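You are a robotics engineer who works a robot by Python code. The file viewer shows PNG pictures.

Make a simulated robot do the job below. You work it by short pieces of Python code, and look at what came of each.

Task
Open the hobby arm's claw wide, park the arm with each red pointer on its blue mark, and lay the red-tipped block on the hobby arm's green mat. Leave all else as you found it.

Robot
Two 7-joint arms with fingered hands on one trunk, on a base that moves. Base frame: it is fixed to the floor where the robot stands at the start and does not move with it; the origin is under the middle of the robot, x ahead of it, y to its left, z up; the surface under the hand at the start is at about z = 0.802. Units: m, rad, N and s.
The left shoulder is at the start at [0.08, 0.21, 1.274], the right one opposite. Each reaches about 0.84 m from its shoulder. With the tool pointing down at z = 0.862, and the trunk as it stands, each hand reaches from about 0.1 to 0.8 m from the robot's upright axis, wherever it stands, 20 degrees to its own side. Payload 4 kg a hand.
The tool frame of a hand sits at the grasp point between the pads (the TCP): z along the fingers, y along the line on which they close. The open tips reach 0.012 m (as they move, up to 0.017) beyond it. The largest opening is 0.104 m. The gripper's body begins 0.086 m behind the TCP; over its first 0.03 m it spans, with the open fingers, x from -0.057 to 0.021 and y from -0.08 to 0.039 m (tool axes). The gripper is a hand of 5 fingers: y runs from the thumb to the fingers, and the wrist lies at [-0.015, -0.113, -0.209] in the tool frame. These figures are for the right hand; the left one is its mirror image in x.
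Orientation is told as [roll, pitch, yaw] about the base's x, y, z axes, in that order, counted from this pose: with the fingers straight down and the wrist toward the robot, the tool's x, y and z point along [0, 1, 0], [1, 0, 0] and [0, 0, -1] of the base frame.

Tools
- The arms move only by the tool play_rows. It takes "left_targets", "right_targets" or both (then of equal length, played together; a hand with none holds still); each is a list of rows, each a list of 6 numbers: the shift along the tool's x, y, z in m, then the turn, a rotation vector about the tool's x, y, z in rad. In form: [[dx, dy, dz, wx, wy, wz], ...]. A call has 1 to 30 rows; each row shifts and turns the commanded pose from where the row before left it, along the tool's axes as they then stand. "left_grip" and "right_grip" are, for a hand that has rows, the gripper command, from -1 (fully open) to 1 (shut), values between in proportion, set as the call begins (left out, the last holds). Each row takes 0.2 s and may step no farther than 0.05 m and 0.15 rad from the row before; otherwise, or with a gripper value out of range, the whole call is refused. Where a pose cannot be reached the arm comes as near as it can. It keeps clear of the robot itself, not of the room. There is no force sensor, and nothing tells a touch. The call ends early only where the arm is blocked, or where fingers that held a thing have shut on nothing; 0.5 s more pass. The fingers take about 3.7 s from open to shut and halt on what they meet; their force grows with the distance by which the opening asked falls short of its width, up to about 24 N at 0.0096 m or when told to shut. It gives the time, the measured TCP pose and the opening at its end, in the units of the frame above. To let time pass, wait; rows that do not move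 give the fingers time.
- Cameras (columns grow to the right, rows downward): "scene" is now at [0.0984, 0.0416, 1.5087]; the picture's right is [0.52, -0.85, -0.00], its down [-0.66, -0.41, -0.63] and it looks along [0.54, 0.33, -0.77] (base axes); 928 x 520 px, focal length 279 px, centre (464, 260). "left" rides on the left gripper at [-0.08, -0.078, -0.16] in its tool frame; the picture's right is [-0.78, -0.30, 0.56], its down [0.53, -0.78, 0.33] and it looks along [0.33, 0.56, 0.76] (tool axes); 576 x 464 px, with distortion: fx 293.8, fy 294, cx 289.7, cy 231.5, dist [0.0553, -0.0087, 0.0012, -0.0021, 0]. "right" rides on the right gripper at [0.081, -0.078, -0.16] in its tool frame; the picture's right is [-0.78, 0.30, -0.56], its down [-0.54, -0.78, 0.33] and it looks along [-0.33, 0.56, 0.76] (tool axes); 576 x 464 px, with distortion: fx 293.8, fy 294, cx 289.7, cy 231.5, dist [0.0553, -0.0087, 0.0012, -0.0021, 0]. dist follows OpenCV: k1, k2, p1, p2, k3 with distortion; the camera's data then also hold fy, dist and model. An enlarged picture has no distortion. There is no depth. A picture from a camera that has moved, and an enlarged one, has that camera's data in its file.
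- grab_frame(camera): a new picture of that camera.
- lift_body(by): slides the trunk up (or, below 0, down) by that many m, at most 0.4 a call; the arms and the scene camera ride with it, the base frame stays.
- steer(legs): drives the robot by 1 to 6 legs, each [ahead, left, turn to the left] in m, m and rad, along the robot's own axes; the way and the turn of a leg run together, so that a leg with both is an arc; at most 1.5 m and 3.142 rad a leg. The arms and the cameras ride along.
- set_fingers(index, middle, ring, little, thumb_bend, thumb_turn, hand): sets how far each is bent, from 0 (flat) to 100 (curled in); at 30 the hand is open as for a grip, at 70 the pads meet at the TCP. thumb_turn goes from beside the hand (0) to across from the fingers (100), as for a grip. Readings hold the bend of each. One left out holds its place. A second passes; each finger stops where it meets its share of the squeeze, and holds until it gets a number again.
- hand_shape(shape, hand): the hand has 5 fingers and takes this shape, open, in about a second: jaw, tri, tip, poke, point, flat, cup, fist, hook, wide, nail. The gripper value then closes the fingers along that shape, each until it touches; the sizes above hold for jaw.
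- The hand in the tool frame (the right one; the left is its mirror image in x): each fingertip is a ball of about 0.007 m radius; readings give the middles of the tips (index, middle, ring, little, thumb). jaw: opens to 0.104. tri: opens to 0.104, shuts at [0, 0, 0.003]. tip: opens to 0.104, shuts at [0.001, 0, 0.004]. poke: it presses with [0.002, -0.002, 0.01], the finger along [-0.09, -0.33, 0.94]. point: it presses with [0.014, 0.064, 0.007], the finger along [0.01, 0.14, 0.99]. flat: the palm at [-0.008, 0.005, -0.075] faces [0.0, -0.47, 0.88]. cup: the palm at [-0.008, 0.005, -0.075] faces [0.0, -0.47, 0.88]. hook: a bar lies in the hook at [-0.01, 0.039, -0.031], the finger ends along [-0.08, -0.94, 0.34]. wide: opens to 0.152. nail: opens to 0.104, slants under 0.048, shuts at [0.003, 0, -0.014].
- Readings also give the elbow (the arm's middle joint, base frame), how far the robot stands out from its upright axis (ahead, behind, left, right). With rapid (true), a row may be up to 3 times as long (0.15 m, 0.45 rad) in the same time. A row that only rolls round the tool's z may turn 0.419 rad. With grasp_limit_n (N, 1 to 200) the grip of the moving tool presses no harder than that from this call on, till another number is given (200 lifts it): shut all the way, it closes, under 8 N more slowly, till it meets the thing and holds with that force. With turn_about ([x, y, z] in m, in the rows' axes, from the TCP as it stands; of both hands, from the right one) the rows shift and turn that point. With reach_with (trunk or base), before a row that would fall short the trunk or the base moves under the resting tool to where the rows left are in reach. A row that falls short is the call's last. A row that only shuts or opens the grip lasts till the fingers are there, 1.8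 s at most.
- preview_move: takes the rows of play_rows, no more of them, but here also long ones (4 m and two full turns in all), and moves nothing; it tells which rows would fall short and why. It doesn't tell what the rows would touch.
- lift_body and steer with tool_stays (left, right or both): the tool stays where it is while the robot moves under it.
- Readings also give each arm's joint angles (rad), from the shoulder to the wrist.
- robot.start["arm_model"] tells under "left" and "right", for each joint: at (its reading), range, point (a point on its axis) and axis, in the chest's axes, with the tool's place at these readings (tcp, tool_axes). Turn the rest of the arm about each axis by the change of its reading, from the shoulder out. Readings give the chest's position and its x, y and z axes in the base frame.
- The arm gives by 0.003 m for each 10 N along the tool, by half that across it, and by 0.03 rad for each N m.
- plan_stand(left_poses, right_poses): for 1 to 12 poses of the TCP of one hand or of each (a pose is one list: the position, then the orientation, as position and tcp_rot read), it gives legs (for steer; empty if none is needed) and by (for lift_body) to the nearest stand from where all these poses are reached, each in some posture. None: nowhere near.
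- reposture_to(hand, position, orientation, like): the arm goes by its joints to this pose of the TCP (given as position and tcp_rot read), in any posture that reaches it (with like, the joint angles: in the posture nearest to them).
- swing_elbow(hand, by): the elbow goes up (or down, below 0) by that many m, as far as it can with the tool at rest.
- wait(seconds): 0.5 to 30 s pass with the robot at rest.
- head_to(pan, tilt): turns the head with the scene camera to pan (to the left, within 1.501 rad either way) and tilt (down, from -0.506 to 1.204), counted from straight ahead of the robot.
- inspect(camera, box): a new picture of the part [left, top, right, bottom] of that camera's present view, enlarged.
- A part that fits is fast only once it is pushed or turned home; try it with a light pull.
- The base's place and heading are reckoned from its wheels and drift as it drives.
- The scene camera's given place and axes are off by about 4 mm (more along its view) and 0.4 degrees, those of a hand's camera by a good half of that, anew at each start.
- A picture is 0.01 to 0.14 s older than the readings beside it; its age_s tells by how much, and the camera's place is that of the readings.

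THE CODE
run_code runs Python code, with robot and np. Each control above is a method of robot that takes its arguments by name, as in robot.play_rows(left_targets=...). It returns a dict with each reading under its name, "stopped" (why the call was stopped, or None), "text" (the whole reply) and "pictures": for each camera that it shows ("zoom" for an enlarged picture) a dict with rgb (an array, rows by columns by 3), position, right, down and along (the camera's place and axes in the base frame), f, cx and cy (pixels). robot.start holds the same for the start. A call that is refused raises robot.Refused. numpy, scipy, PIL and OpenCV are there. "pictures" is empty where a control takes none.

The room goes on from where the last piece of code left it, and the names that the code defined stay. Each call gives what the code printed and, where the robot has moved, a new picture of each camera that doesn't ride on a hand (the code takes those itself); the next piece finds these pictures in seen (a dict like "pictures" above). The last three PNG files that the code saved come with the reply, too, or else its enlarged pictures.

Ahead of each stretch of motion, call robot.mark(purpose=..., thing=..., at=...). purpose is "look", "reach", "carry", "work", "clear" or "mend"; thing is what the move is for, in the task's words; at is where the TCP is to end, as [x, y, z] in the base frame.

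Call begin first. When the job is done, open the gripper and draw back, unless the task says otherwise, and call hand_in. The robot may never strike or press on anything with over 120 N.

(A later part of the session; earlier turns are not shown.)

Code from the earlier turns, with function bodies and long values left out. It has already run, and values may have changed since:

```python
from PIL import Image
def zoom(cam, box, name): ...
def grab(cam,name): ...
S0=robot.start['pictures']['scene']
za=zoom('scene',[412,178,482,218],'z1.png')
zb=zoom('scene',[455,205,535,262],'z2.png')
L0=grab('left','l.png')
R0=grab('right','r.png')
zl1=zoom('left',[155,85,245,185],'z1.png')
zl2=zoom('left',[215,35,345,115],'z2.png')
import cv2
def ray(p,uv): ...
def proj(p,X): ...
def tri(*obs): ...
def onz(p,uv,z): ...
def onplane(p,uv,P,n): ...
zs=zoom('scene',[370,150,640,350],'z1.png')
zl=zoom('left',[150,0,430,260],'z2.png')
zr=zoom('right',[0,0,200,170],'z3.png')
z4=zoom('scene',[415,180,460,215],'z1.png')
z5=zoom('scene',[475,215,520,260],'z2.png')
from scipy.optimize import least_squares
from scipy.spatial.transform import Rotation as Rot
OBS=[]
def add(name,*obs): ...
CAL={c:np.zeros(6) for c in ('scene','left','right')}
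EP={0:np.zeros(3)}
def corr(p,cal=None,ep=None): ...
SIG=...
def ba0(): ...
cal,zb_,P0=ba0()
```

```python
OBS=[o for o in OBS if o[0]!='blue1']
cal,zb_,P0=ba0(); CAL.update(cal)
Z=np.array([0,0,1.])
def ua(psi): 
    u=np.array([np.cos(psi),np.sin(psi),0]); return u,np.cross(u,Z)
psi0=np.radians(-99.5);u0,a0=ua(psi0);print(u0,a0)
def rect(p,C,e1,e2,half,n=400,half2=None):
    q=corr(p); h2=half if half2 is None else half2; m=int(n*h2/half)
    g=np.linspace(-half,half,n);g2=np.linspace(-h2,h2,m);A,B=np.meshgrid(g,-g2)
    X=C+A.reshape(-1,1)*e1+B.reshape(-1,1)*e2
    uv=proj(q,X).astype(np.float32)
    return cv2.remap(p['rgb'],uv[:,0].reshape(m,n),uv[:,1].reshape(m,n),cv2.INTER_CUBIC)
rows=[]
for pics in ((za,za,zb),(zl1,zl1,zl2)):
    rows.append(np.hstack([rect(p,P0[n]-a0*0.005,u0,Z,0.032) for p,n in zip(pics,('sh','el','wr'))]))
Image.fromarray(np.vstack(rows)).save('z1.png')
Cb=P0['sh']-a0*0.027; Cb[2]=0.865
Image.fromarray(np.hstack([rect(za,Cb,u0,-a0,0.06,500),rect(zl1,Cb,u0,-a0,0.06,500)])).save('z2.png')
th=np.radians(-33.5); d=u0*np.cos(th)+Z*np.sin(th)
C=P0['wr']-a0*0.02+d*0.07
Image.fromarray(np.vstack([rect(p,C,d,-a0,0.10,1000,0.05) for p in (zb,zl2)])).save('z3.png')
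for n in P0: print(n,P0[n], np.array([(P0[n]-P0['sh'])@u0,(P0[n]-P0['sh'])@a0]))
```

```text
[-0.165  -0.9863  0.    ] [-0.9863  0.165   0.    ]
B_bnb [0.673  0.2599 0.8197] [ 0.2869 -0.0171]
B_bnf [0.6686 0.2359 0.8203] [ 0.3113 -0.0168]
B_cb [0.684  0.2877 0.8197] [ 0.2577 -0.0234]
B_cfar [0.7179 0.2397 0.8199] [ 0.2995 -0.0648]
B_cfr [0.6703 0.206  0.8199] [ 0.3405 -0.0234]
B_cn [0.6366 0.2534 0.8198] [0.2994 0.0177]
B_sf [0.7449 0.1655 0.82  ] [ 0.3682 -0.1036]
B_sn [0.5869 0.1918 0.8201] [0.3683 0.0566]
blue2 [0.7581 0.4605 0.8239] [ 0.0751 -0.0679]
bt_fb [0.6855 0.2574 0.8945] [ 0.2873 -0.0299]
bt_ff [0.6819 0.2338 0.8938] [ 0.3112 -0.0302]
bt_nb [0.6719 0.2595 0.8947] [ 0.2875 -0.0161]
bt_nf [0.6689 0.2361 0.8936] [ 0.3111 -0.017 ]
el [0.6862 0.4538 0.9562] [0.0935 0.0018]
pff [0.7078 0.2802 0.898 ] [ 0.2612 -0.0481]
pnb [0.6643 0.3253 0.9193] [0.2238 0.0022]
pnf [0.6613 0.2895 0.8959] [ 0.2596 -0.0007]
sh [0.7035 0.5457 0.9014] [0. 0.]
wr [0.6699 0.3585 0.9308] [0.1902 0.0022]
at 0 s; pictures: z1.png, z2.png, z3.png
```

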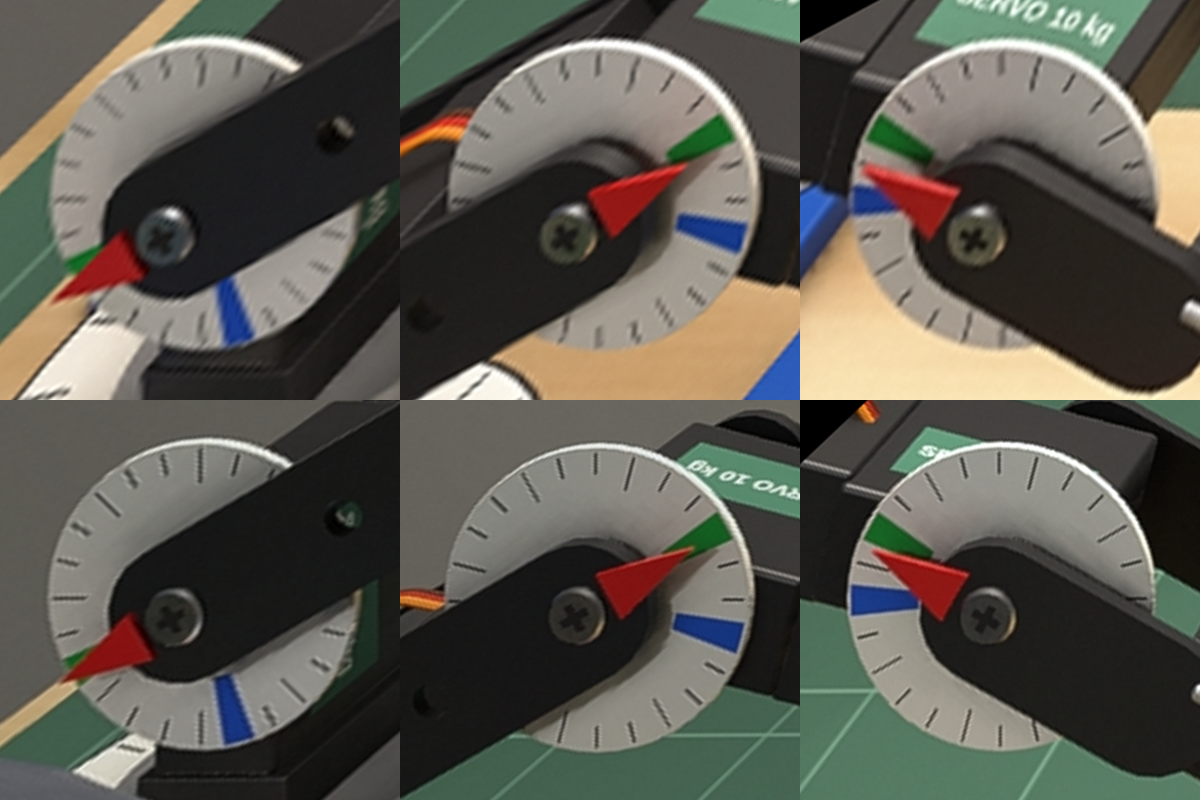

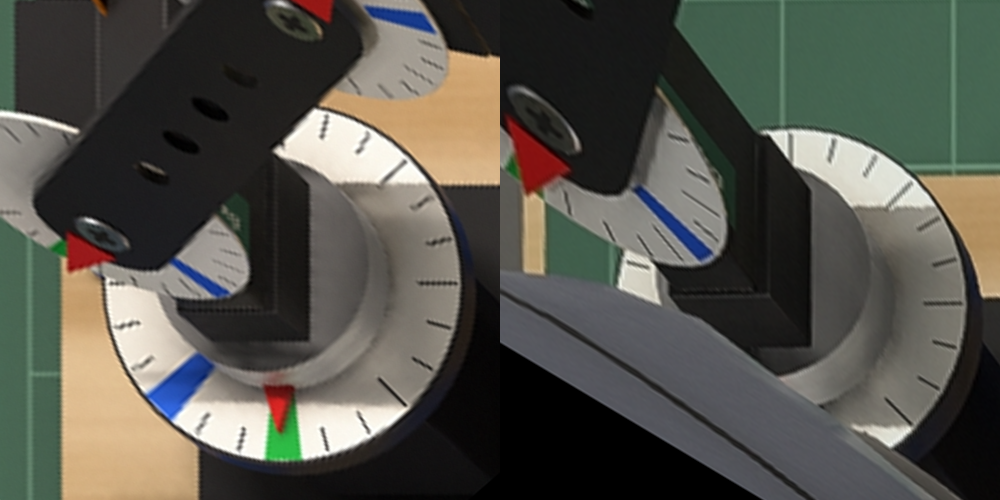

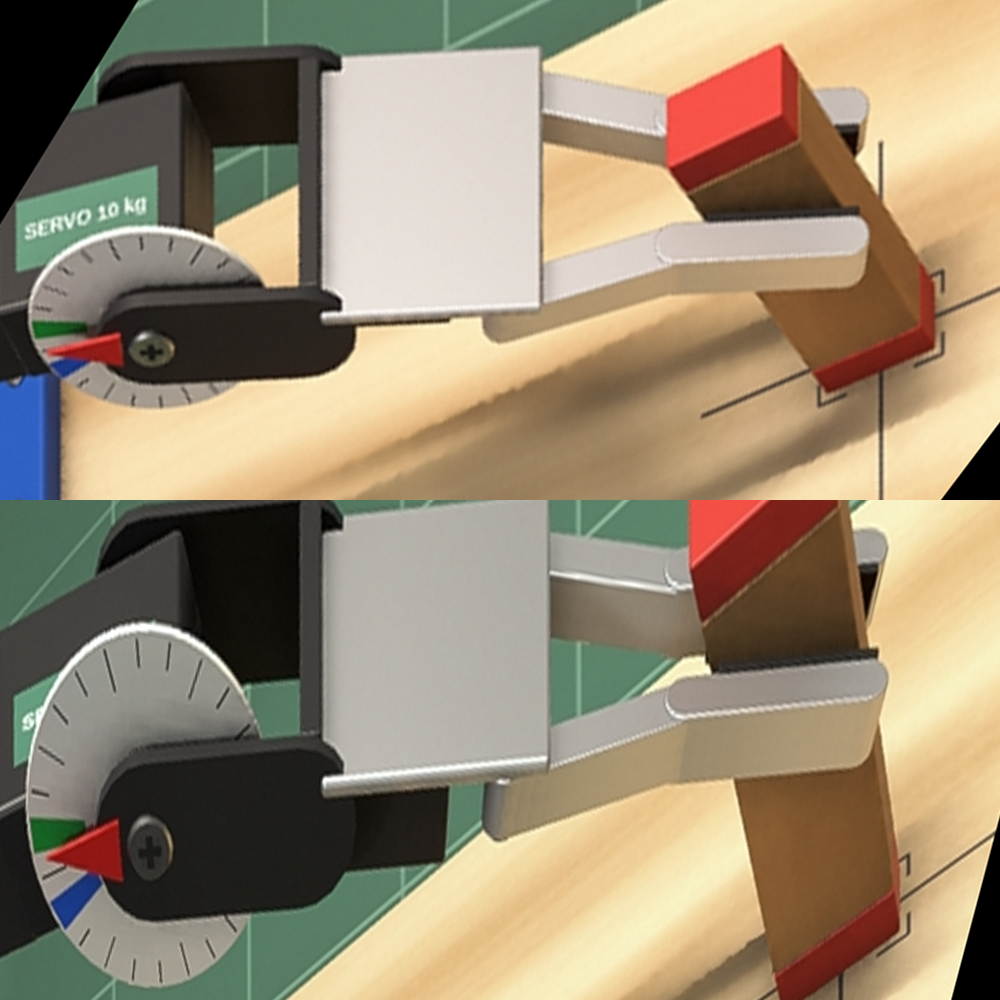

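```python
AM=robot.start['arm_model']
R_REF=np.array([[0,1,0],[1,0,0],[0,0,-1.]]).T
def rpy2R(r): return Rot.from_euler('xyz',r).as_matrix()@R_REF
def R2rpy(R): return Rot.from_matrix(R@R_REF.T).as_euler('xyz')
def rv(v): return Rot.from_rotvec(v).as_matrix()
def fk(h,q,pts=False):
    m=AM[h];R=np.eye(3);t=np.zeros(3);J=[];A=[]
    for i in range(7):
        p=np.array(m['point'][i]);ax=np.array(m['axis'][i]);ax=ax/np.linalg.norm(ax)
        J.append(R@p+t);A.append(R@ax)
        Ri=rv(ax*(q[i]-m['at'][i]));t=t+R@(p-Ri@p);R=R@Ri
    P=R@np.array(m['tcp'])+t;T=R@np.array(m['tool_axes']).T
    return (P,T,np.array(J),np.array(A)) if pts else (P,T)
def ik(h,P,T,q0,it=60):
    rg=np.array(AM[h]['range']);q=np.array(q0,float);mid=rg.mean(1);hw=(rg[:,1]-rg[:,0])/2
    for k in range(it):
        p,t,Jp,A=fk(h,q,True)
        e=np.r_[P-p,0.3*Rot.from_matrix(T@t.T).as_rotvec()]
        J=np.vstack([np.cross(A,p-Jp).T,0.3*A.T])
        Ji=J.T@np.linalg.inv(J@J.T+1e-4*np.eye(6))
        g=-0.15*((q-mid)/hw)**5 if k<it-10 else np.zeros(7)
        dq=Ji@e+(np.eye(7)-Ji@J)@g
        dq*=min(1,0.3/max(1e-9,np.abs(dq).max()))
        q=np.clip(q+dq,rg[:,0],rg[:,1])
    return q,np.linalg.norm(e),np.min(np.minimum(q-rg[:,0],rg[:,1]-q)),Jp
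HB=dict(S=P0['sh']-a0*0.0235,L1=0.108,L2=0.100)
def hob(psi,t1,t2,t3=0):
    u,a=ua(np.radians(psi));dd=lambda t:u*np.cos(np.radians(t))+Z*np.sin(np.radians(t))
    S=HB['S'];E=S+HB['L1']*dd(t1);W=E+HB['L2']*dd(t2)
    return dict(u=u,a=a,S=S,E=E,W=W,d1=dd(t1),d2=dd(t2),d3=dd(t3),n1=dd(t1+90),n2=dd(t2+90),n3=dd(t3+90))
def lpose(psi,t1,t2,s=0.052):
    H=hob(psi,t1,t2);return H['E']+s*H['d2'],np.stack([-H['d2'],H['n2'],-H['a']],1)
path=[(-99.5,30,-15),(-99.5,30,10),(-110,35,35),(-130,50,50),(-144,70,70),(-144,103,103)]
def tochest(P,T,st):
    Rz=rv([0,0,-st[2]]);return Rz@(P-np.array([st[0],st[1],1.2736+st[3]])),Rz@T
Rp=[(np.array([0.68,0.275,0.886]),rpy2R([0,0,0.1])),(np.array([0.62,0.27,0.87]),rpy2R([0,0,-0.7])),(np.array([0.62,0.25,0.93]),rpy2R([-0.3,0,-0.7])),(np.array([0.677,0.247,0.88]),rpy2R([1.0,0,-0.17])),(np.array([0.62,0.11,0.815]),rpy2R([-0.5,0,0]))]
for st in [(0.1,0.3,-0.17,0),(0.1,0.3,-0.17,-0.15),(0.15,0.4,-0.17,-0.1),(0.15,0.5,-0.3,-0.1),(0.12,0.5,-0.3,-0.2),(0.18,0.55,-0.4,-0.15),(0.1,0.42,-0.17,-0.2)]:
    print('stand',st)
    q=np.array([0.1,0.3,0,1.2,1.0,0.3,0])
    for c in path:
        q,e,m,Jp=ik('left',*tochest(*lpose(*c),st),q);print('  L',c,q.round(2),round(e,4),round(m,2),Jp[3].round(2),Jp[5].round(2))
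    q=AM['right']['at']
    for P,T in Rp:
        q,e,m,Jp=ik('right',*tochest(P,T,st),q);print('  R',q.round(2),round(e,4),round(m,2),Jp[3].round(2),Jp[5].round(2))
```

```text
0.21 -0.3 ] [ 0.34  0.2  -0.38]
  L (-130, 50, 50) [ 0.28 -0.12  0.07  1.49 -0.52  0.69  1.54] 0.0 1.03 [ 0.02  0.19 -0.3 ] [ 0.31  0.29 -0.33]
  L (-144, 70, 70) [ 0.32  0.05  0.31  1.54 -1.31  0.8   2.68] 0.0 0.32 [ 0.08  0.2  -0.3 ] [ 0.32  0.38 -0.27]
  L (-144, 103, 103) [-0.15  1.14  1.87  1.44 -2.86  1.52  3.  ] 0.0016 0.0 [ 0.35  0.15 -0.12] [ 0.37  0.43 -0.21]
  R [-0.6   0.66  0.09  1.08 -0.22 -1.12  0.27] 0.0 0.89 [ 0.22 -0.11 -0.25] [ 0.47  0.03 -0.18]
  R [-0.91  0.65  0.28  1.06 -0.77 -1.44  1.19] 0.0 0.56 [ 0.18 -0.08 -0.25] [ 0.41  0.1  -0.19]
  R [-1.01  0.92  0.6   0.88 -1.17 -1.59  0.93] 0.0 0.42 [ 0.19 -0.01 -0.19] [ 0.45  0.14 -0.14]
  R [-0.7   0.48  0.85  1.1   0.75 -0.9  -0.17] 0.0 1.07 [ 0.16 -0.12 -0.27] [ 0.46 -0.14 -0.29]
  R [-0.82  0.38  0.5   1.22 -0.79 -1.02  0.2 ] 0.0 0.99 [ 0.14 -0.13 -0.28] [ 0.42 -0.03 -0.27]
stand (0.1, 0.3, -0.17, -0.15)
  L (-99.5, 30, -15) [ 0.43  0.04 -0.32  1.51 -0.36  0.7   0.14] 0.0 1.06 [ 0.07  0.21 -0.3 ] [ 0.37  0.24 -0.29]
  L (-99.5, 30, 10) [ 0.31  0.04 -0.37  1.56  0.29  0.64 -0.12] 0.0 1.01 [ 0.07  0.21 -0.3 ] [ 0.37  0.19 -0.27]
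  L (-110, 35, 35) [ 0.34 -0.05 -0.36  1.77  0.52  0.43  0.1 ] 0.0 0.8 [ 0.04  0.2  -0.3 ] [ 0.34  0.2  -0.23]
  L (-130, 50, 50) [-0.54 -0.08  0.86  1.95 -1.18  0.29  2.34] 0.0 0.62 [ 0.04  0.22 -0.3 ] [ 0.31  0.29 -0.18]
  L (-144, 70, 70) [-0.45  1.03  1.7   1.89 -2.38  1.61  2.92] 0.0 0.08 [ 0.3   0.08 -0.15] [ 0.32  0.38 -0.12]
  L (-144, 103, 103) [-0.21  1.43  1.65  1.7  -2.86  1.6   3.  ] 0.1255 0.0 [ 0.36  0.13 -0.04] [ 0.36  0.43 -0.06]
  R [-0.65  0.88  0.17  1.26 -0.27 -1.5   0.16] 0.0 0.51 [ 0.25 -0.08 -0.21] [ 0.47  0.03 -0.03]
  R [-1.12  0.94  0.64  1.26 -1.08 -1.61  0.83] 0.0 0.4 [ 0.17  0.   -0.19] [ 0.41  0.1  -0.04]
  R [-1.16  1.3   0.98  1.   -1.66 -1.61  0.65] 0.0 0.4 [ 0.18  0.06 -0.09] [0.45 0.14 0.01]
  R [-0.97  0.96  1.42  1.47  0.15 -1.33 -0.18] 0.0 0.67 [ 0.2   0.   -0.17] [ 0.46 -0.14 -0.14]
  R [-1.05  0.64  0.83  1.54 -0.88 -1.26 -0.23] 0.0 0.74 [ 0.15 -0.06 -0.25] [ 0.42 -0.03 -0.12]
stand (0.15, 0.4, -0.17, -0.1)
  L (-99.5, 30, -15) [ 0.06 -0.04 -0.32  1.41  0.07  0.82 -0.42] 0.0 1.11 [ 0.05  0.21 -0.3 ] [ 0.34  0.14 -0.34]
  L (-99.5, 30, 10) [-0.01  0.02 -0.44  1.41  0.59  0.95 -0.52] 0.0 1.05 [ 0.07  0.22 -0.3 ] [ 0.34  0.09 -0.32]
  L (-110, 35, 35) [ 0.   -0.09 -0.43  1.64  0.77  0.82 -0.26] 0.0 0.93 [ 0.03  0.22 -0.3 ] [ 0.31  0.09 -0.28]
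  L (-130, 50, 50) [-0.19 -0.28  0.06  1.94  0.39  0.32  0.57] 0.0 0.62 [-0.02  0.23 -0.28] [ 0.27  0.19 -0.23]
  L (-144, 70, 70) [-1.12 -0.43  1.12  2.04  0.53 -0.05  1.16] 0.0 0.52 [ 0.    0.32 -0.27] [ 0.29  0.27 -0.17]
  L (-144, 103, 103) [-1.68 -0.67  1.76  1.94  0.61 -0.54  1.86] 0.0 0.19 [ 0.08  0.39 -0.24] [ 0.34  0.33 -0.11]
  R [-0.5   0.58  0.2   1.59 -0.12 -1.51 -0.01] 0.0 0.49 [ 0.21 -0.14 -0.26] [ 0.44 -0.08 -0.08]
  R [-1.01  0.55  0.56  1.65 -0.81 -1.65  0.73] 0.0 0.36 [ 0.14 -0.08 -0.26] [ 0.38 -0.   -0.09]
  R [-1.23  1.    1.01  1.48 -1.46 -1.54  0.38] 0.0 0.47 [ 0.14  0.03 -0.17] [ 0.41  0.03 -0.04]
  R [-0.78  0.65  1.34  1.53  0.48 -1.49 -0.21] 0.0 0.52 [ 0.19 -0.07 -0.24] [ 0.43 -0.25 -0.19]
  R [-0.86  0.28  0.76  1.73 -0.54 -1.21 -0.29] 0.0 0.8 [ 0.11 -0.15 -0.29] [ 0.39 -0.14 -0.17]
stand (0.15, 0.5, -0.3, -0.1)
  L (-99.5, 30, -15) [-0.18  0.06 -0.28  1.33  0.43  0.89 -0.83] 0.0 1.11 [ 0.08  0.22 -0.3 ] [ 0.34  0.08 -0.34]
  L (-99.5, 30, 10) [-0.31  0.15 -0.31  1.27  0.8   1.13 -0.78] 0.0 0.87 [ 0.11  0.21 -0.3 ] [ 0.35  0.03 -0.32]
  L (-110, 35, 35) [-0.33  0.06 -0.3   1.51  0.99  1.08 -0.54] 0.0 0.93 [ 0.08  0.22 -0.3 ] [ 0.32  0.04 -0.28]
  L (-130, 50, 50) [-0.22 -0.21 -0.15  1.89  0.95  0.55 -0.13] 0.0 0.67 [-0.    0.23 -0.29] [ 0.28  0.13 -0.23]
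  L (-144, 70, 70) [ 0.57 -0.23 -0.48  2.09  0.86 -0.19  0.36] 0.0 0.47 [ 0.    0.17 -0.29] [ 0.28  0.21 -0.17]
  L (-144, 103, 103) [ 0.93  0.19 -0.74  2.06  0.33 -0.77  1.62] 0.0 0.51 [ 0.09  0.25 -0.3 ] [ 0.32  0.27 -0.11]
  R [-0.36  0.64  0.18  1.49  0.03 -1.49 -0.21] 0.0 0.52 [ 0.23 -0.15 -0.25] [ 0.47 -0.12 -0.08]
  R [-0.77  0.52  0.42  1.65 -0.63 -1.59  0.56] 0.0 0.42 [ 0.17 -0.11 -0.27] [ 0.41 -0.05 -0.09]
  R [-1.05  0.91  0.86  1.5  -1.23 -1.53  0.21] 0.0 0.48 [ 0.18 -0.   -0.19] [ 0.44 -0.01 -0.04]
  R [-0.48  0.79  1.2   1.26  0.4  -1.6  -0.35] 0.0 0.41 [ 0.25 -0.1  -0.22] [ 0.49 -0.28 -0.19]
  R [-0.59  0.39  0.67  1.59 -0.37 -1.11 -0.59] 0.0 0.9 [ 0.16 -0.14 -0.28] [ 0.43 -0.18 -0.17]
stand (0.12, 0.5, -0.3, -0.2)
  L (-99.5, 30, -15) [-0.24  0.14 -0.16  1.57  0.55  0.57 -0.98] 0.0 1.0 [ 0.1   0.21 -0.3 ] [ 0.37  0.09 -0.24]
  L (-99.5, 30, 10) [-0.4   0.24 -0.13  1.5   0.9   0.85 -0.99] 0.0 1.06 [ 0.13  0.19 -0.3 ] [ 0.38  0.04 -0.22]
  L (-110, 35, 35) [-0.46  0.2  -0.09  1.7   1.19  0.85 -0.85] 0.0 0.86 [ 0.11  0.19 -0.3 ] [ 0.35  0.05 -0.18]
  L (-130, 50, 50) [-0.34  0.03  0.02  2.06  1.76  0.42 -0.98] 0.0 0.5 [ 0.07  0.21 -0.3 ] [ 0.3   0.13 -0.13]
  L (-144, 70, 70) [ 1.23  0.6  -1.44  2.19  2.74  0.66 -0.96] 0.0 0.12 [ 0.12  0.37 -0.25] [ 0.31  0.22 -0.07]
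  L (-144, 103, 103) [ 1.27  1.6  -1.63  2.06  2.86  0.8   0.14] 0.1396 0.0 [0.15 0.5  0.  ] [ 0.34  0.27 -0.01]
  R [-0.37  0.94  0.2   1.38 -0.04 -1.67 -0.23] 0.0 0.34 [ 0.29 -0.12 -0.19] [ 0.5  -0.11  0.02]
  R [-0.92  0.93  0.71  1.57 -0.94 -1.61  0.28] 0.0 0.39 [ 0.21 -0.02 -0.19] [ 0.44 -0.04  0.01]
  R [-1.04  1.31  0.98  1.35 -1.55 -1.48  0.1 ] 0.0 0.53 [ 0.21  0.05 -0.09] [ 0.47 -0.    0.06]
  R [-0.52  1.36  1.64  1.29 -0.29 -1.69 -0.56] 0.0 0.32 [ 0.32 -0.05 -0.06] [ 0.52 -0.27 -0.09]
  R [-0.8   0.9   1.1   1.6  -0.69 -1.18 -0.96] 0.0 0.83 [ 0.22 -0.03 -0.19] [ 0.46 -0.18 -0.07]
stand (0.18, 0.55, -0.4, -0.15)
  L (-99.5, 30, -15) [-0.35  0.03 -0.2   1.51  0.66  0.85 -1.16] 0.0 1.05 [ 0.07  0.22 -0.3 ] [ 0.33  0.06 -0.29]
  L (-99.5, 30, 10) [-0.45  0.16 -0.23  1.43  0.91  1.15 -1.04] 0.0 0.86 [ 0.11  0.2  -0.3 ] [ 0.34  0.01 -0.27]
  L (-110, 35, 35) [-0.51  0.1  -0.23  1.63  1.1   1.16 -0.81] 0.0 0.84 [ 0.09  0.21 -0.3 ] [ 0.31  0.01 -0.23]
  L (-130, 50, 50) [-0.4  -0.17 -0.16  2.04  1.28  0.73 -0.6 ] 0.0 0.52 [ 0.01  0.24 -0.29] [ 0.25  0.09 -0.18]
  L (-144, 70, 70) [-0.64 -0.23  0.41  2.29  2.33  0.45 -1.07] 0.0 0.28 [ 0.01  0.25 -0.29] [ 0.25  0.18 -0.12]
  L (-144, 103, 103) [-0.34  0.22  0.55  2.31  2.86  1.08 -1.57] 0.1415 0.0 [ 0.12  0.18 -0.3 ] [ 0.27  0.25 -0.05]
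  R [-0.3   0.74  0.14  1.52  0.1  -1.64 -0.29] 0.0 0.36 [ 0.26 -0.15 -0.23] [ 0.48 -0.13 -0.03]
  R [-0.77  0.62  0.47  1.74 -0.62 -1.68  0.34] 0.0 0.33 [ 0.19 -0.09 -0.25] [ 0.4  -0.07 -0.04]
  R [-1.08  1.05  0.92  1.57 -1.29 -1.51 -0.02] 0.0 0.5 [ 0.18  0.02 -0.16] [ 0.43 -0.03  0.01]
  R [-0.49  1.14  1.53  1.27 -0.06 -1.79 -0.58] 0.0 0.22 [ 0.31 -0.07 -0.12] [ 0.51 -0.29 -0.14]
  R [-0.74  0.64  1.01  1.64 -0.4  -1.18 -0.97] 0.0 0.82 [ 0.19 -0.08 -0.25] [ 0.44 -0.2  -0.12]
stand (0.1, 0.42, -0.17, -0.2)
  L (-99.5, 30, -15) [-0.03  0.16 -0.27  1.55  0.24  0.49 -0.57] 0.0 1.01 [ 0.11  0.21 -0.3 ] [ 0.39  0.13 -0.24]
  L (-99.5, 30, 10) [-0.26  0.22 -0.17  1.53  0.8   0.69 -0.78] 0.0 1.04 [ 0.12  0.2  -0.3 ] [ 0.39  0.08 -0.22]
  L (-110, 35, 35) [-0.33  0.17 -0.11  1.73  1.17  0.64 -0.71] 0.0 0.83 [ 0.11  0.2  -0.3 ] [ 0.36  0.08 -0.18]
  L (-130, 50, 50) [ 0.12  0.06 -0.26  2.03  2.3   0.18 -1.36] 0.0 0.54 [ 0.08  0.21 -0.3 ] [ 0.33  0.18 -0.13]
  L (-144, 70, 70) [ 1.28  1.22 -1.69  2.06  2.51  0.64 -0.11] 0.0 0.35 [ 0.14  0.49 -0.1 ] [ 0.34  0.26 -0.07]
  L (-144, 103, 103) [ 1.14  2.04 -2.    1.84  2.79  0.49  1.05] 0.0 0.08 [0.17 0.46 0.14] [ 0.39  0.32 -0.01]
  R [-0.47  0.93  0.28  1.41 -0.2  -1.66 -0.14] 0.0 0.34 [ 0.28 -0.1  -0.19] [ 0.49 -0.09  0.02]
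  R [-1.04  1.01  0.84  1.53 -1.14 -1.56  0.4 ] 0.0 0.44 [ 0.19  0.01 -0.17] [ 0.43 -0.02  0.01]
  R [-1.08  1.36  1.03  1.29 -1.68 -1.51  0.27] 0.0 0.5 [ 0.2   0.05 -0.07] [0.47 0.02 0.06]
  R [-0.64  1.32  1.64  1.46 -0.22 -1.63 -0.5 ] 0.0 0.37 [ 0.3  -0.02 -0.07] [ 0.48 -0.26 -0.09]
  R [-0.9   0.85  1.09  1.68 -0.8  -1.2  -0.76] 0.0 0.8 [ 0.2  -0.03 -0.2 ] [ 0.44 -0.15 -0.07]
at 0 s; pictures: none, as the robot has not moved
```

```python
def dense(path,step=8):
    out=[np.array(path[0],float)]
    for c in path[1:]:
        c=np.array(c,float);p=out[-1];n=int(np.ceil(np.abs(c-p).max()/step))
        out+= [p+(c-p)*k/n for k in range(1,n+1)]
    return out
import time
pA=dense([(-99.5,30,-15),(-99.5,30,30),(-144,60,60),(-144,103,103)],11)
t0=time.time();res=[]
for x in (0.1,0.17):
  for y,hd in ((0.35,-0.17),(0.45,-0.17),(0.45,-0.35),(0.55,-0.35),(0.62,-0.45)):
    for lf in (0.0,-0.1):
        st=(x,y,hd,lf);q=np.array([0.1,0.2,0,1.3,0.3,0.7,-0.3]);Q=[];E=[];M=[]
        for i,c in enumerate(pA):
            q,e,m,Jp=ik('left',*tochest(*lpose(*c),st),q,it=25 if i==0 else 12);Q.append(q);E.append(e);M.append(m)
        Q=np.array(Q)
        print(st,'err',round(max(E),3),'marg',round(min(M),2),'q6',Q[:,5].min().round(2),'step',np.abs(np.diff(Q,axis=0)).max().round(2),'end',Q[-1].round(2))
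print(time.time()-t0)
```

```text
(0.1, 0.35, -0.17, 0.0) err 0.127 marg 0.0 q6 0.59 step 0.72 end [-0.39  0.88  1.66  1.52 -2.57  1.33  3.  ]
(0.1, 0.35, -0.17, -0.1) err 0.075 marg 0.0 q6 0.28 step 1.0 end [-0.35  1.37  1.79  1.72 -2.86  1.51  3.  ]
(0.1, 0.45, -0.17, 0.0) err 0.175 marg 0.0 q6 0.28 step 0.89 end [-0.69  1.09  1.91  1.6  -2.67  1.19  3.  ]
(0.1, 0.45, -0.17, -0.1) err 0.053 marg 0.0 q6 -0.5 step 1.45 end [-1.87 -0.9   1.7   1.79  0.18 -0.5   2.48]
(0.1, 0.45, -0.35, 0.0) err 0.0 marg 0.38 q6 -0.23 step 0.57 end [-1.49 -0.63  1.49  1.71  0.14 -0.23  2.25]
(0.1, 0.45, -0.35, -0.1) err 0.0 marg 0.13 q6 -0.63 step 0.65 end [-1.73 -0.53  1.99  1.9   0.54 -0.63  1.76]
(0.1, 0.55, -0.35, 0.0) err 0.002 marg 0.46 q6 -0.38 step 1.08 end [ 1.08  0.21 -1.05  1.71  0.07 -0.38  1.86]
(0.1, 0.55, -0.35, -0.1) err 0.146 marg 0.0 q6 0.11 step 1.62 end [ 0.44  0.3  -0.31  1.94  2.86  0.79 -1.42]
(0.1, 0.62, -0.45, 0.0) err 0.04 marg 0.0 q6 0.24 step 0.85 end [-0.01  0.11  0.1   1.71  2.86  0.39 -1.25]
(0.1, 0.62, -0.45, -0.1) err 0.065 marg 0.0 q6 0.3 step 0.7 end [ 0.01  0.28  0.07  1.9   2.86  0.75 -1.34]
(0.17, 0.35, -0.17, 0.0) err 0.0 marg 0.28 q6 -0.04 step 0.41 end [-1.4  -0.87  1.27  1.76  0.23 -0.04  2.35]
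(0.17, 0.35, -0.17, -0.1) err 0.0 marg 0.23 q6 -0.35 step 0.44 end [-1.45 -0.92  1.56  1.94  0.81 -0.35  1.9 ]
(0.17, 0.45, -0.17, 0.0) err 0.0 marg 0.49 q6 -0.34 step 0.45 end [-1.37 -0.32  1.38  1.84  0.52 -0.34  1.56]
(0.17, 0.45, -0.17, -0.1) err 0.0 marg 0.45 q6 -0.9 step 0.51 end [-0.25  0.19  0.56  2.04  0.54 -0.9   1.23]
(0.17, 0.45, -0.35, 0.0) err 0.0 marg 0.57 q6 -0.32 step 0.35 end [-0.86 -0.4   1.11  1.93  0.72 -0.32  1.39]
(0.17, 0.45, -0.35, -0.1) err 0.0 marg 0.35 q6 -0.94 step 0.38 end [-0.05  0.08  0.62  2.14  0.66 -0.94  1.19]
(0.17, 0.55, -0.35, 0.0) err 0.016 marg 0.0 q6 0.13 step 1.19 end [-1.07 -0.25  1.    1.92  2.86  0.39 -0.94]
(0.17, 0.55, -0.35, -0.1) err 0.134 marg 0.0 q6 0.24 step 0.91 end [-0.29  0.08  0.42  2.17  2.86  0.82 -1.51]
(0.17, 0.62, -0.45, 0.0) err 0.0 marg 0.2 q6 0.38 step 0.56 end [-0.35 -0.11  0.29  1.91  2.66  0.43 -0.89]
(0.17, 0.62, -0.45, -0.1) err 0.015 marg 0.0 q6 0.49 step 0.45 end [-0.2   0.09  0.18  2.12  2.86  0.79 -1.21]
1.9268715381622314
at 0 s; pictures: none, as the robot has not moved
```

```python
q=corr(S0)
for n,uv,zz in [('chair top r',(152,122),(0.9,1.0,1.1)),('chair top l',(40,115),(0.9,1.0,1.1)),('chair seat',(228,240),(0.4,0.5)),('chair foot',(255,262),(0,0.2)),('dining',(85,255),(0.7,0.78)),('dining2',(110,285),(0.5,0.75)),('bowl',(50,320),(0.78,)),('bench corner',(376,223),(0.8,)),('bench mid',(540,341),(0.8,)),('bench far',(474,160),(0.8,)),('bench far r',(621,228),(0.8,)),('leg',(420,321),(0,)),('base front',(470,438),(0.15,0.25,0.3)),('base front',(515,470),(0.15,0.25,0.3)),('blue plug',(533,213),(0.805,)),('orange',(571,241),(0.805,)),('green',(595,225),(0.805,))]:
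    print(n,[onz(q,uv,z).round(3) for z in zz])
z7=zoom('scene',[0,90,430,400],'z1.png')
```

```text
chair top r [array([0.484, 1.999, 0.9  ]), array([0.421, 1.678, 1.   ]), array([0.358, 1.356, 1.1  ])]
chair top l [array([0.235, 2.543, 0.9  ]), array([0.213, 2.132, 1.   ]), array([0.191, 1.721, 1.1  ])]
chair seat [array([0.335, 1.682, 0.4  ]), array([0.314, 1.534, 0.5  ])]
chair foot [array([0.396, 1.91 , 0.   ]), array([0.357, 1.662, 0.2  ])]
dining [array([-0.055,  1.621,  0.7  ]), array([-0.04 ,  1.464,  0.78 ])]
dining2 [array([-0.107,  1.705,  0.5  ]), array([-0.056,  1.293,  0.75 ])]
bowl [array([-0.191,  1.243,  0.78 ])]
bench corner [array([0.585, 0.711, 0.8  ])]
bench mid [array([0.47 , 0.024, 0.8  ])]
bench far [array([1.147, 0.618, 0.8  ])]
bench far r [array([ 1.033, -0.069,  0.8  ])]
leg [array([0.632, 0.661, 0.   ])]
base front [array([0.26 , 0.101, 0.15 ]), array([0.249, 0.096, 0.25 ]), array([0.243, 0.094, 0.3  ])]
base front [array([ 0.26 , -0.103,  0.15 ]), array([ 0.248, -0.092,  0.25 ]), array([ 0.243, -0.087,  0.3  ])]
blue plug [array([0.935, 0.236, 0.805])]
orange [array([0.867, 0.067, 0.805])]
green [array([0.993, 0.017, 0.805])]
at 0 s; pictures: z1.png
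```

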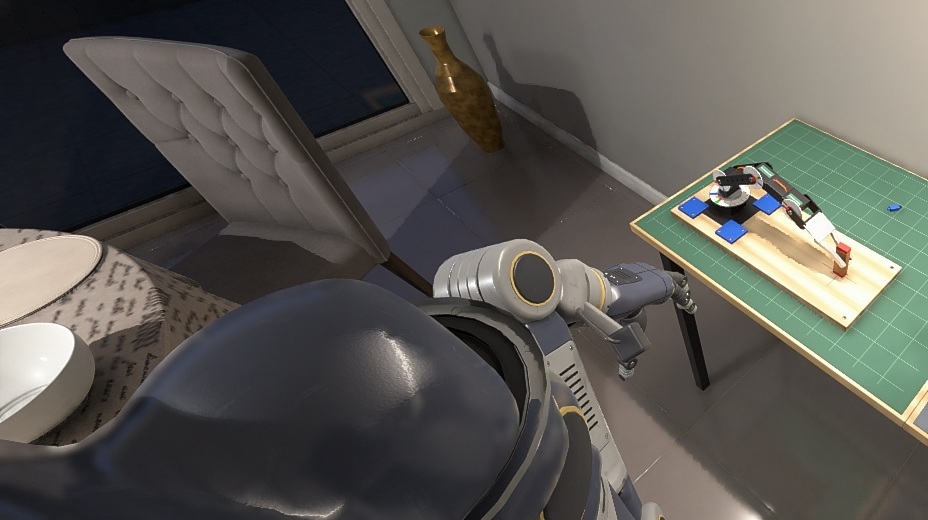

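```python
robot.mark(purpose="reach",thing="hobby arm",at=[0.625,0.233,1.005])
ST=robot.steer(legs=[[0.10,0.44,-0.3]])
print(ST['text'])
def tag(p,cam,ep=1): p['cam']=cam;p['ep']=ep;return p
def G(cam): return tag(robot.grab_frame(camera=cam)['pictures'][cam],cam)
def ZM(cam,box): return tag(robot.inspect(camera=cam,box=[int(round(b)) for b in box])['pictures']['zoom'],cam)
def show(name,*ps):
    ims=[p['rgb'] if isinstance(p,dict) else p for p in ps];h=max(i.shape[0] for i in ims)
    Image.fromarray(np.hstack([np.pad(i,((0,h-i.shape[0]),(0,0),(0,0))) for i in ims])).save(name)
S1=G('scene');L1=G('left');R1=G('right');show('z1.png',L1,R1)
```

```text
t: 3.0
left_position: [0.5662, 0.6595, 1.0122]
left_tcp_rot: [0.0, 0.001, -0.315]
left_width: 0.1038
left_shape: jaw
left_bend: [30.0, 30.0, 30.0, 30.0, 30.0, 97.0]
left_fingertips: [[-0.0052, 0.058, 0.0036], [0.0103, 0.0589, 0.0036], [0.0275, 0.06, -0.0004], [0.0437, 0.0572, -0.0194], [0.0003, -0.0588, 0.003]]
left_joint angles: [0.616, 0.101, 0.318, 2.381, 0.529, -2.004, -0.597]
left_elbow: [0.3283, 0.6054, 0.9714]
right_position: [0.626, 0.2365, 1.005]
right_tcp_rot: [0.001, 0.001, -0.315]
right_width: 0.1036
right_shape: jaw
right_bend: [30.0, 30.0, 30.0, 30.0, 30.0, 97.0]
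right_fingertips: [[0.0069, 0.0585, 0.0035], [-0.011, 0.0585, 0.004], [-0.028, 0.0592, -0.0002], [-0.0427, 0.0563, -0.0186], [0.0008, -0.0591, 0.0023]]
right_joint angles: [-0.571, 0.492, 0.129, 1.819, -0.323, -1.696, 0.298]
right_elbow: [0.3068, 0.2423, 0.9983]
trunk travel left (down, up): [-0.649, 0.191]
robot x, y, heading: [0.1737, 0.4359, -0.31]
stands out: [0.567, 0.27, 0.4, 0.3]
chest position: [0.1766, 0.4301, 1.2731]
chest axes: [[0.951, -0.3091, -0.0013], [0.3091, 0.951, 0.0005], [0.0011, -0.0009, 1.0]]
head pan, tilt: [0.552, 0.883]
at 3 s; pictures: scene, z1.png
```

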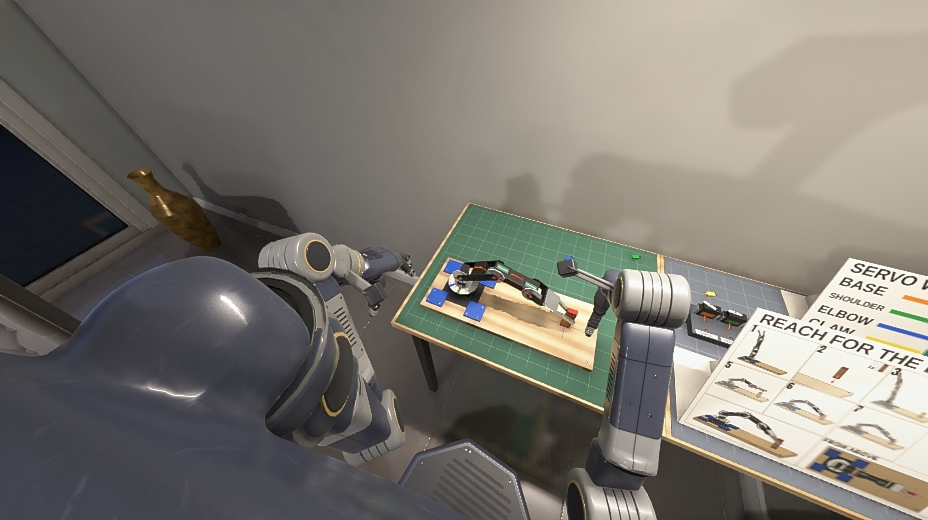

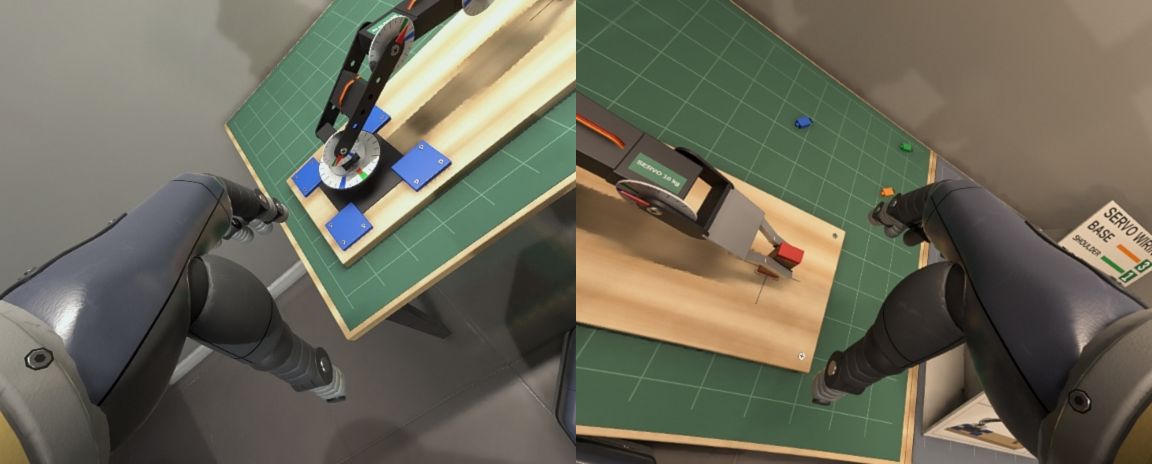

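```python
s1a=ZM('scene',[420,250,530,325]);s1b=ZM('scene',[510,270,600,345]);s1c=ZM('scene',[530,310,610,375])
l1a=ZM('left',[300,105,460,250]);l1b=ZM('left',[330,0,490,120])
r1a=ZM('right',[130,190,245,305]);r1b=ZM('right',[0,95,170,240]);r1c=ZM('right',[150,215,300,380])
show('z1.png',s1a,l1a);show('z2.png',s1b,r1a);show('z3.png',l1b,r1b,r1c)
```

```text
at 3 s; pictures: z1.png, z2.png, z3.png
```

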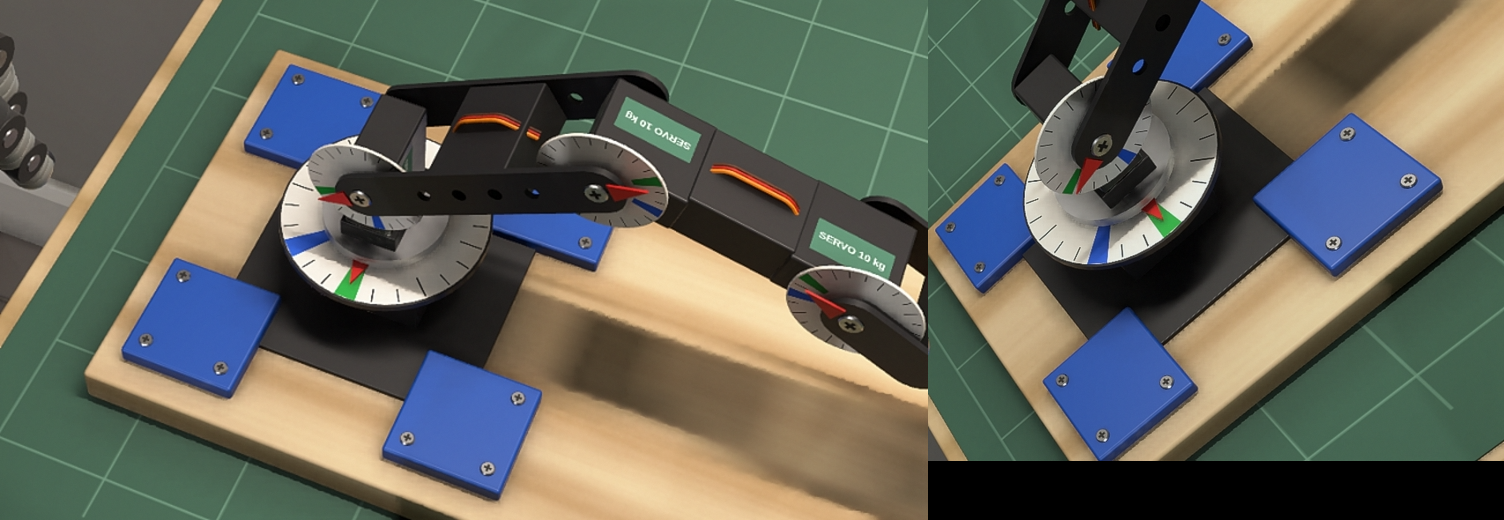

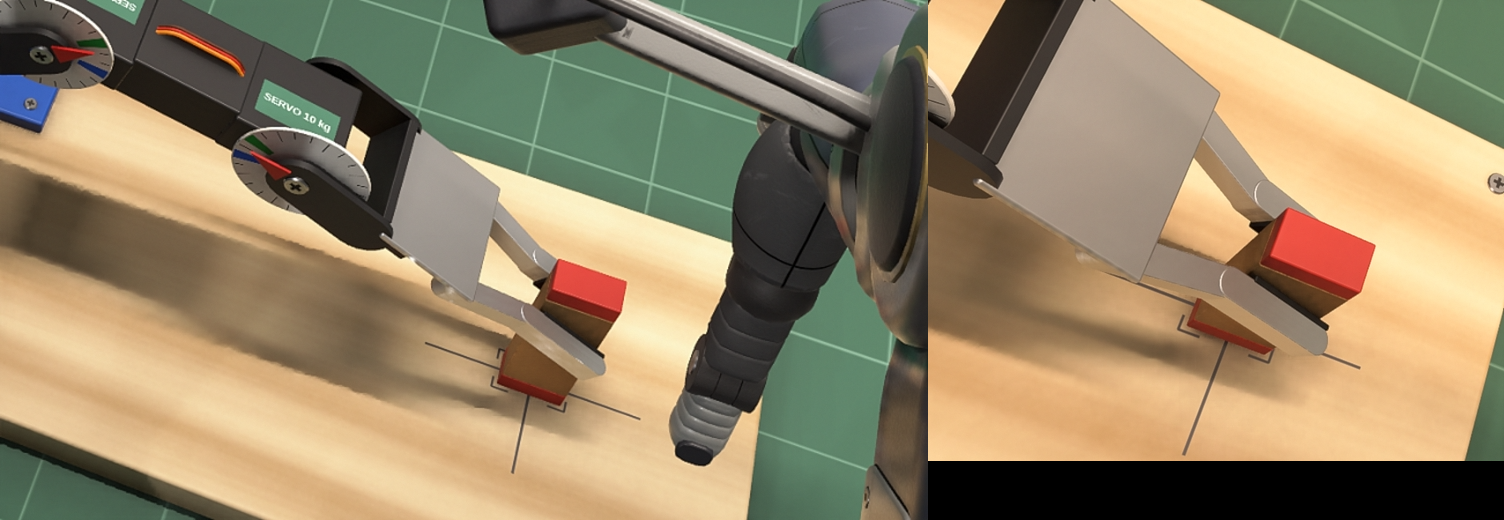

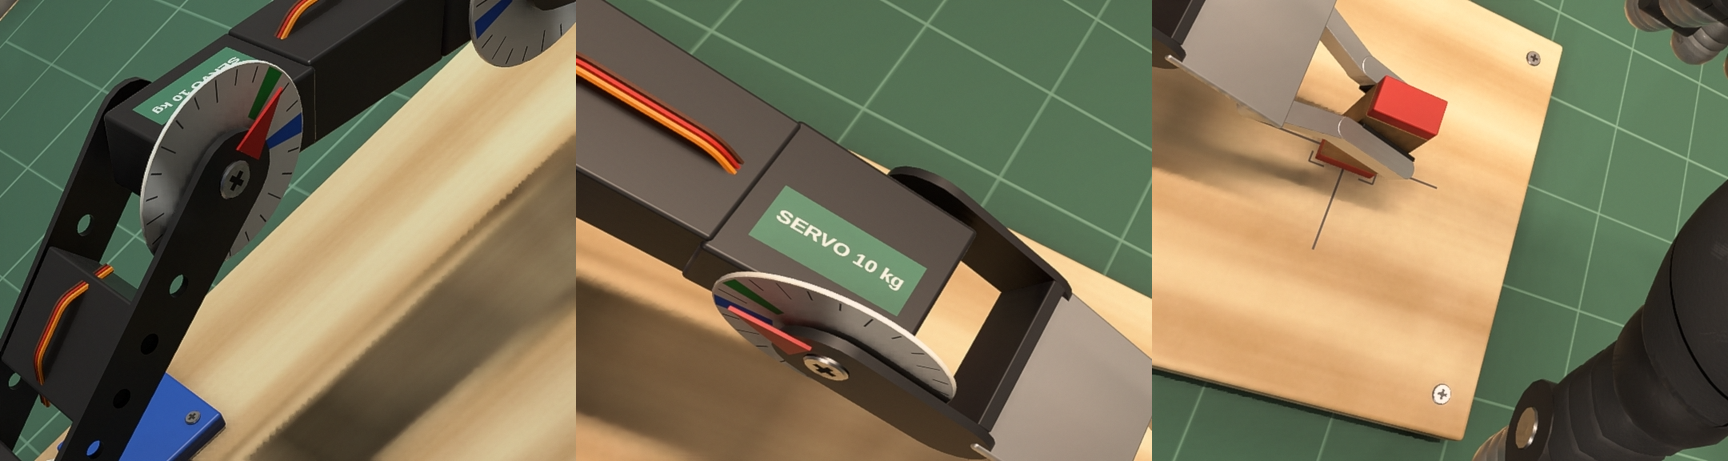

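```python
add('sh',(s1a,(359,199)),(l1a,(174,145)))
add('el',(s1a,(596,193)),(s1b,(41,54)),(l1b,(236,180)))
add('wr',(s1a,(850,324)),(s1b,(296,186)),(r1b,(250,369)))
for i,(a_,b_) in enumerate([((183,276),(134,381)),((146,340),(174,435)),((221,368),(238,381)),((518,398),(419,133)),((488,468),(480,180)),((407,438),(405,243)),((266,133),(51,267)),((298,79),(22,228)),((366,101),(71,180))]):
    add('blue_%d'%i,(s1a,a_),(l1a,b_))
add('blue2',(s1a,(586,242)),(l1a,(296,39)),(l1b,(192,417)))
for n,a_,b_ in [('pnf',(473,300),(213,280)),('pff',(500,188),(291,93)),('pnb',(384,236),(49,181)),('bt_nb',(549,288),(341,254)),('bt_fb',(558,259),(361,208)),('bt_ff',(627,281),(447,245)),('bt_nf',(620,311),(430,291)),('B_bnb',(497,383),(259,323)),('B_bnf',(560,405),(339,354)),('B_cn',(513,473),(256,455)),('B_cfr',(640,419),(432,368)),('kn',(523,312),(292,283)),('kf',(534,256),(327,192))]:
    add(n,(s1b,a_),(r1a,b_))
add('B_cb',(s1b,(425,343)));add('B_sf',(r1c,(381,58)));add('B_sn',(r1c,(289,394)))
for n,a_,b_ in [('lw_fb',(266,79),(210,185)),('lw_ff',(341,116),(351,268)),('lw_nb',(254,104),(172,234)),('ws_f',(265,43),(224,122)),('ws_n',(243,106),(130,243)),('ws_nb',(221,139),(108,274))]:
    add(n,(s1b,a_),(r1b,b_))
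add('le_fb',(s1a,(627,96)),(l1b,(132,110)),(za,(567,135)));add('le_ff',(s1a,(702,138)),(l1b,(229,47)),(za,(657,209)))
add('kn',(zl2,(384,229)),(z5,(434,277)));add('kf',(zl2,(371,188)))
def ba():
    names=sorted({o[0] for o in OBS})
    X0=[tri(*[(corr(p),uv) for n,p,uv in OBS if n==m])[0] for m in names]
    groups={}
    for k,(n,p,uv) in enumerate(OBS): groups.setdefault(id(p),[p,[],[]]);groups[id(p)][1].append(names.index(n));groups[id(p)][2].append(uv)
    def un(x):
        cal={c:x[6*i:6*i+6] for i,c in enumerate(('scene','left','right'))}
        return cal,x[18:20],{0:x[20:23]},x[23:].reshape(-1,3)
    iB=[i for i,n in enumerate(names) if n.startswith('B_')];ib=[i for i,n in enumerate(names) if n.startswith('blue')]
    def f(x):
        cal,zz,ep,P=un(x);r=[]
        for p,idx,uv in groups.values():
            r.append(((proj(corr(p,cal,ep),P[idx])-np.array(uv))/p['f']/0.0008).ravel())
        for c in cal: r.append(cal[c]/SIG[c])
        r+= [(P[iB,2]-zz[0])/0.0005,(P[ib,2]-zz[1])/0.0003,ep[0]/0.03]
        return np.concatenate(r)
    s=least_squares(f,np.r_[np.concatenate([CAL[c] for c in ('scene','left','right')]),0.82,0.826,EP[0],np.ravel(X0)],loss='soft_l1',x_scale=0.01)
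    cal,zz,ep,P=un(s.x);k=0
    for p,idx,uv in groups.values():
        for i in idx:
            e=s.fun[k:k+2];k+=2
            if np.linalg.norm(e)>2.2: print('res',names[i],p['cam'],p['ep'],e)
    print('rms',np.sqrt(np.mean(s.fun[:k]**2)))
    C=np.linalg.inv(s.jac.T@s.jac);i=names.index('wr');print('sd wr',np.sqrt(np.diag(C))[23+3*i:26+3*i])
    CAL.update(cal);EP.update(ep);print(cal,zz,ep)
    return dict(zip(names,P))
P1=ba()
d=P1['wr']-P1['sh'];print(np.degrees(np.arctan2(d[1],d[0])))
psi1=np.arctan2(d[1],d[0]);u1,a1=ua(psi1)
for n in P1: print(n,P1[n], np.array([(P1[n]-P1['sh'])@u1,(P1[n]-P1['sh'])@a1]))
```

```text
res pnf left 0 [ 0.5284 -3.7642]
res ws_n scene 1 [0.3771 4.4661]
rms 0.6110181302072519
sd wr [0.0031 0.0025 0.005 ]
{'scene': array([ 0.002 , -0.0011,  0.0035,  0.0046,  0.0066, -0.0001]), 'left': array([ 0.0012,  0.0026,  0.0014,  0.0039, -0.0019,  0.0033]), 'right': array([ 0.001 , -0.0009, -0.0031,  0.0019, -0.0057, -0.0012])} [0.8223 0.8317] {0: array([ 0.0038,  0.0077, -0.0037])}
-99.54515133954646
B_bnb [0.6755 0.2657 0.8222] [ 0.2809 -0.0201]
B_bnf [0.671  0.2417 0.8228] [ 0.3053 -0.0197]
B_cb [0.6862 0.2933 0.8224] [ 0.2518 -0.0261]
B_cfar [0.7202 0.2454 0.8223] [ 0.2934 -0.0676]
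B_cfr [0.6727 0.212  0.8221] [ 0.3343 -0.0262]
B_cn [0.6389 0.2592 0.8224] [0.2933 0.0149]
B_sf [0.7471 0.1714 0.8222] [ 0.362  -0.1063]
B_sn [0.5896 0.1981 0.8222] [0.3618 0.0534]
blue2 [0.7554 0.4614 0.8317] [ 0.0746 -0.0665]
blue_0 [0.6994 0.6221 0.8317] [-0.0745  0.0154]
blue_1 [0.6666 0.6274 0.8317] [-0.0744  0.0486]
blue_2 [0.6612 0.5941 0.8317] [-0.0406  0.0484]
blue_3 [0.6752 0.475  0.8317] [0.0745 0.0149]
blue_4 [0.6419 0.4808 0.8317] [0.0744 0.0486]
blue_5 [0.6474 0.5142 0.8317] [0.0405 0.0488]
blue_6 [0.7802 0.6083 0.8317] [-0.0744 -0.0665]
blue_7 [0.813  0.6029 0.8317] [-0.0744 -0.0998]
blue_8 [0.8079 0.5694 0.8317] [-0.0406 -0.1003]
bt_fb [0.6877 0.2631 0.8965] [ 0.2814 -0.0326]
bt_ff [0.6842 0.2396 0.8957] [ 0.3052 -0.033 ]
bt_nb [0.6753 0.2656 0.8957] [ 0.281  -0.0199]
bt_nf [0.6714 0.2421 0.8953] [ 0.3049 -0.02  ]
el [0.6871 0.457  0.9592] [0.0903 0.0002]
kf [0.6932 0.2697 0.8878] [ 0.274  -0.0369]
kn [0.668  0.2738 0.888 ] [ 0.2742 -0.0114]
le_fb [0.724  0.453  0.9702] [ 0.0882 -0.037 ]
le_ff [0.7185 0.4243 0.9624] [ 0.1173 -0.0362]
lw_fb [0.7019 0.3792 0.9513] [ 0.1646 -0.0273]
lw_ff [0.6976 0.351  0.943 ] [ 0.193  -0.0278]
lw_nb [0.6887 0.3817 0.9506] [ 0.1643 -0.0139]
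pff [0.711  0.2856 0.8995] [ 0.2554 -0.0518]
pnb [0.6667 0.3307 0.9212] [ 0.2182 -0.0007]
pnf [0.6606 0.2939 0.9008] [ 0.2555 -0.0008]
sh [0.7022 0.546  0.9071] [0. 0.]
wr [0.6714 0.363  0.9334] [ 0.1856 -0.    ]
ws_f [0.7167 0.3812 0.953 ] [ 0.1602 -0.0417]
ws_n [0.6811 0.3858 0.9567] [ 0.1616 -0.0057]
ws_nb [0.6818 0.3908 0.9385] [ 0.1564 -0.0056]
at 3 s; pictures: none, as the robot has not moved
```

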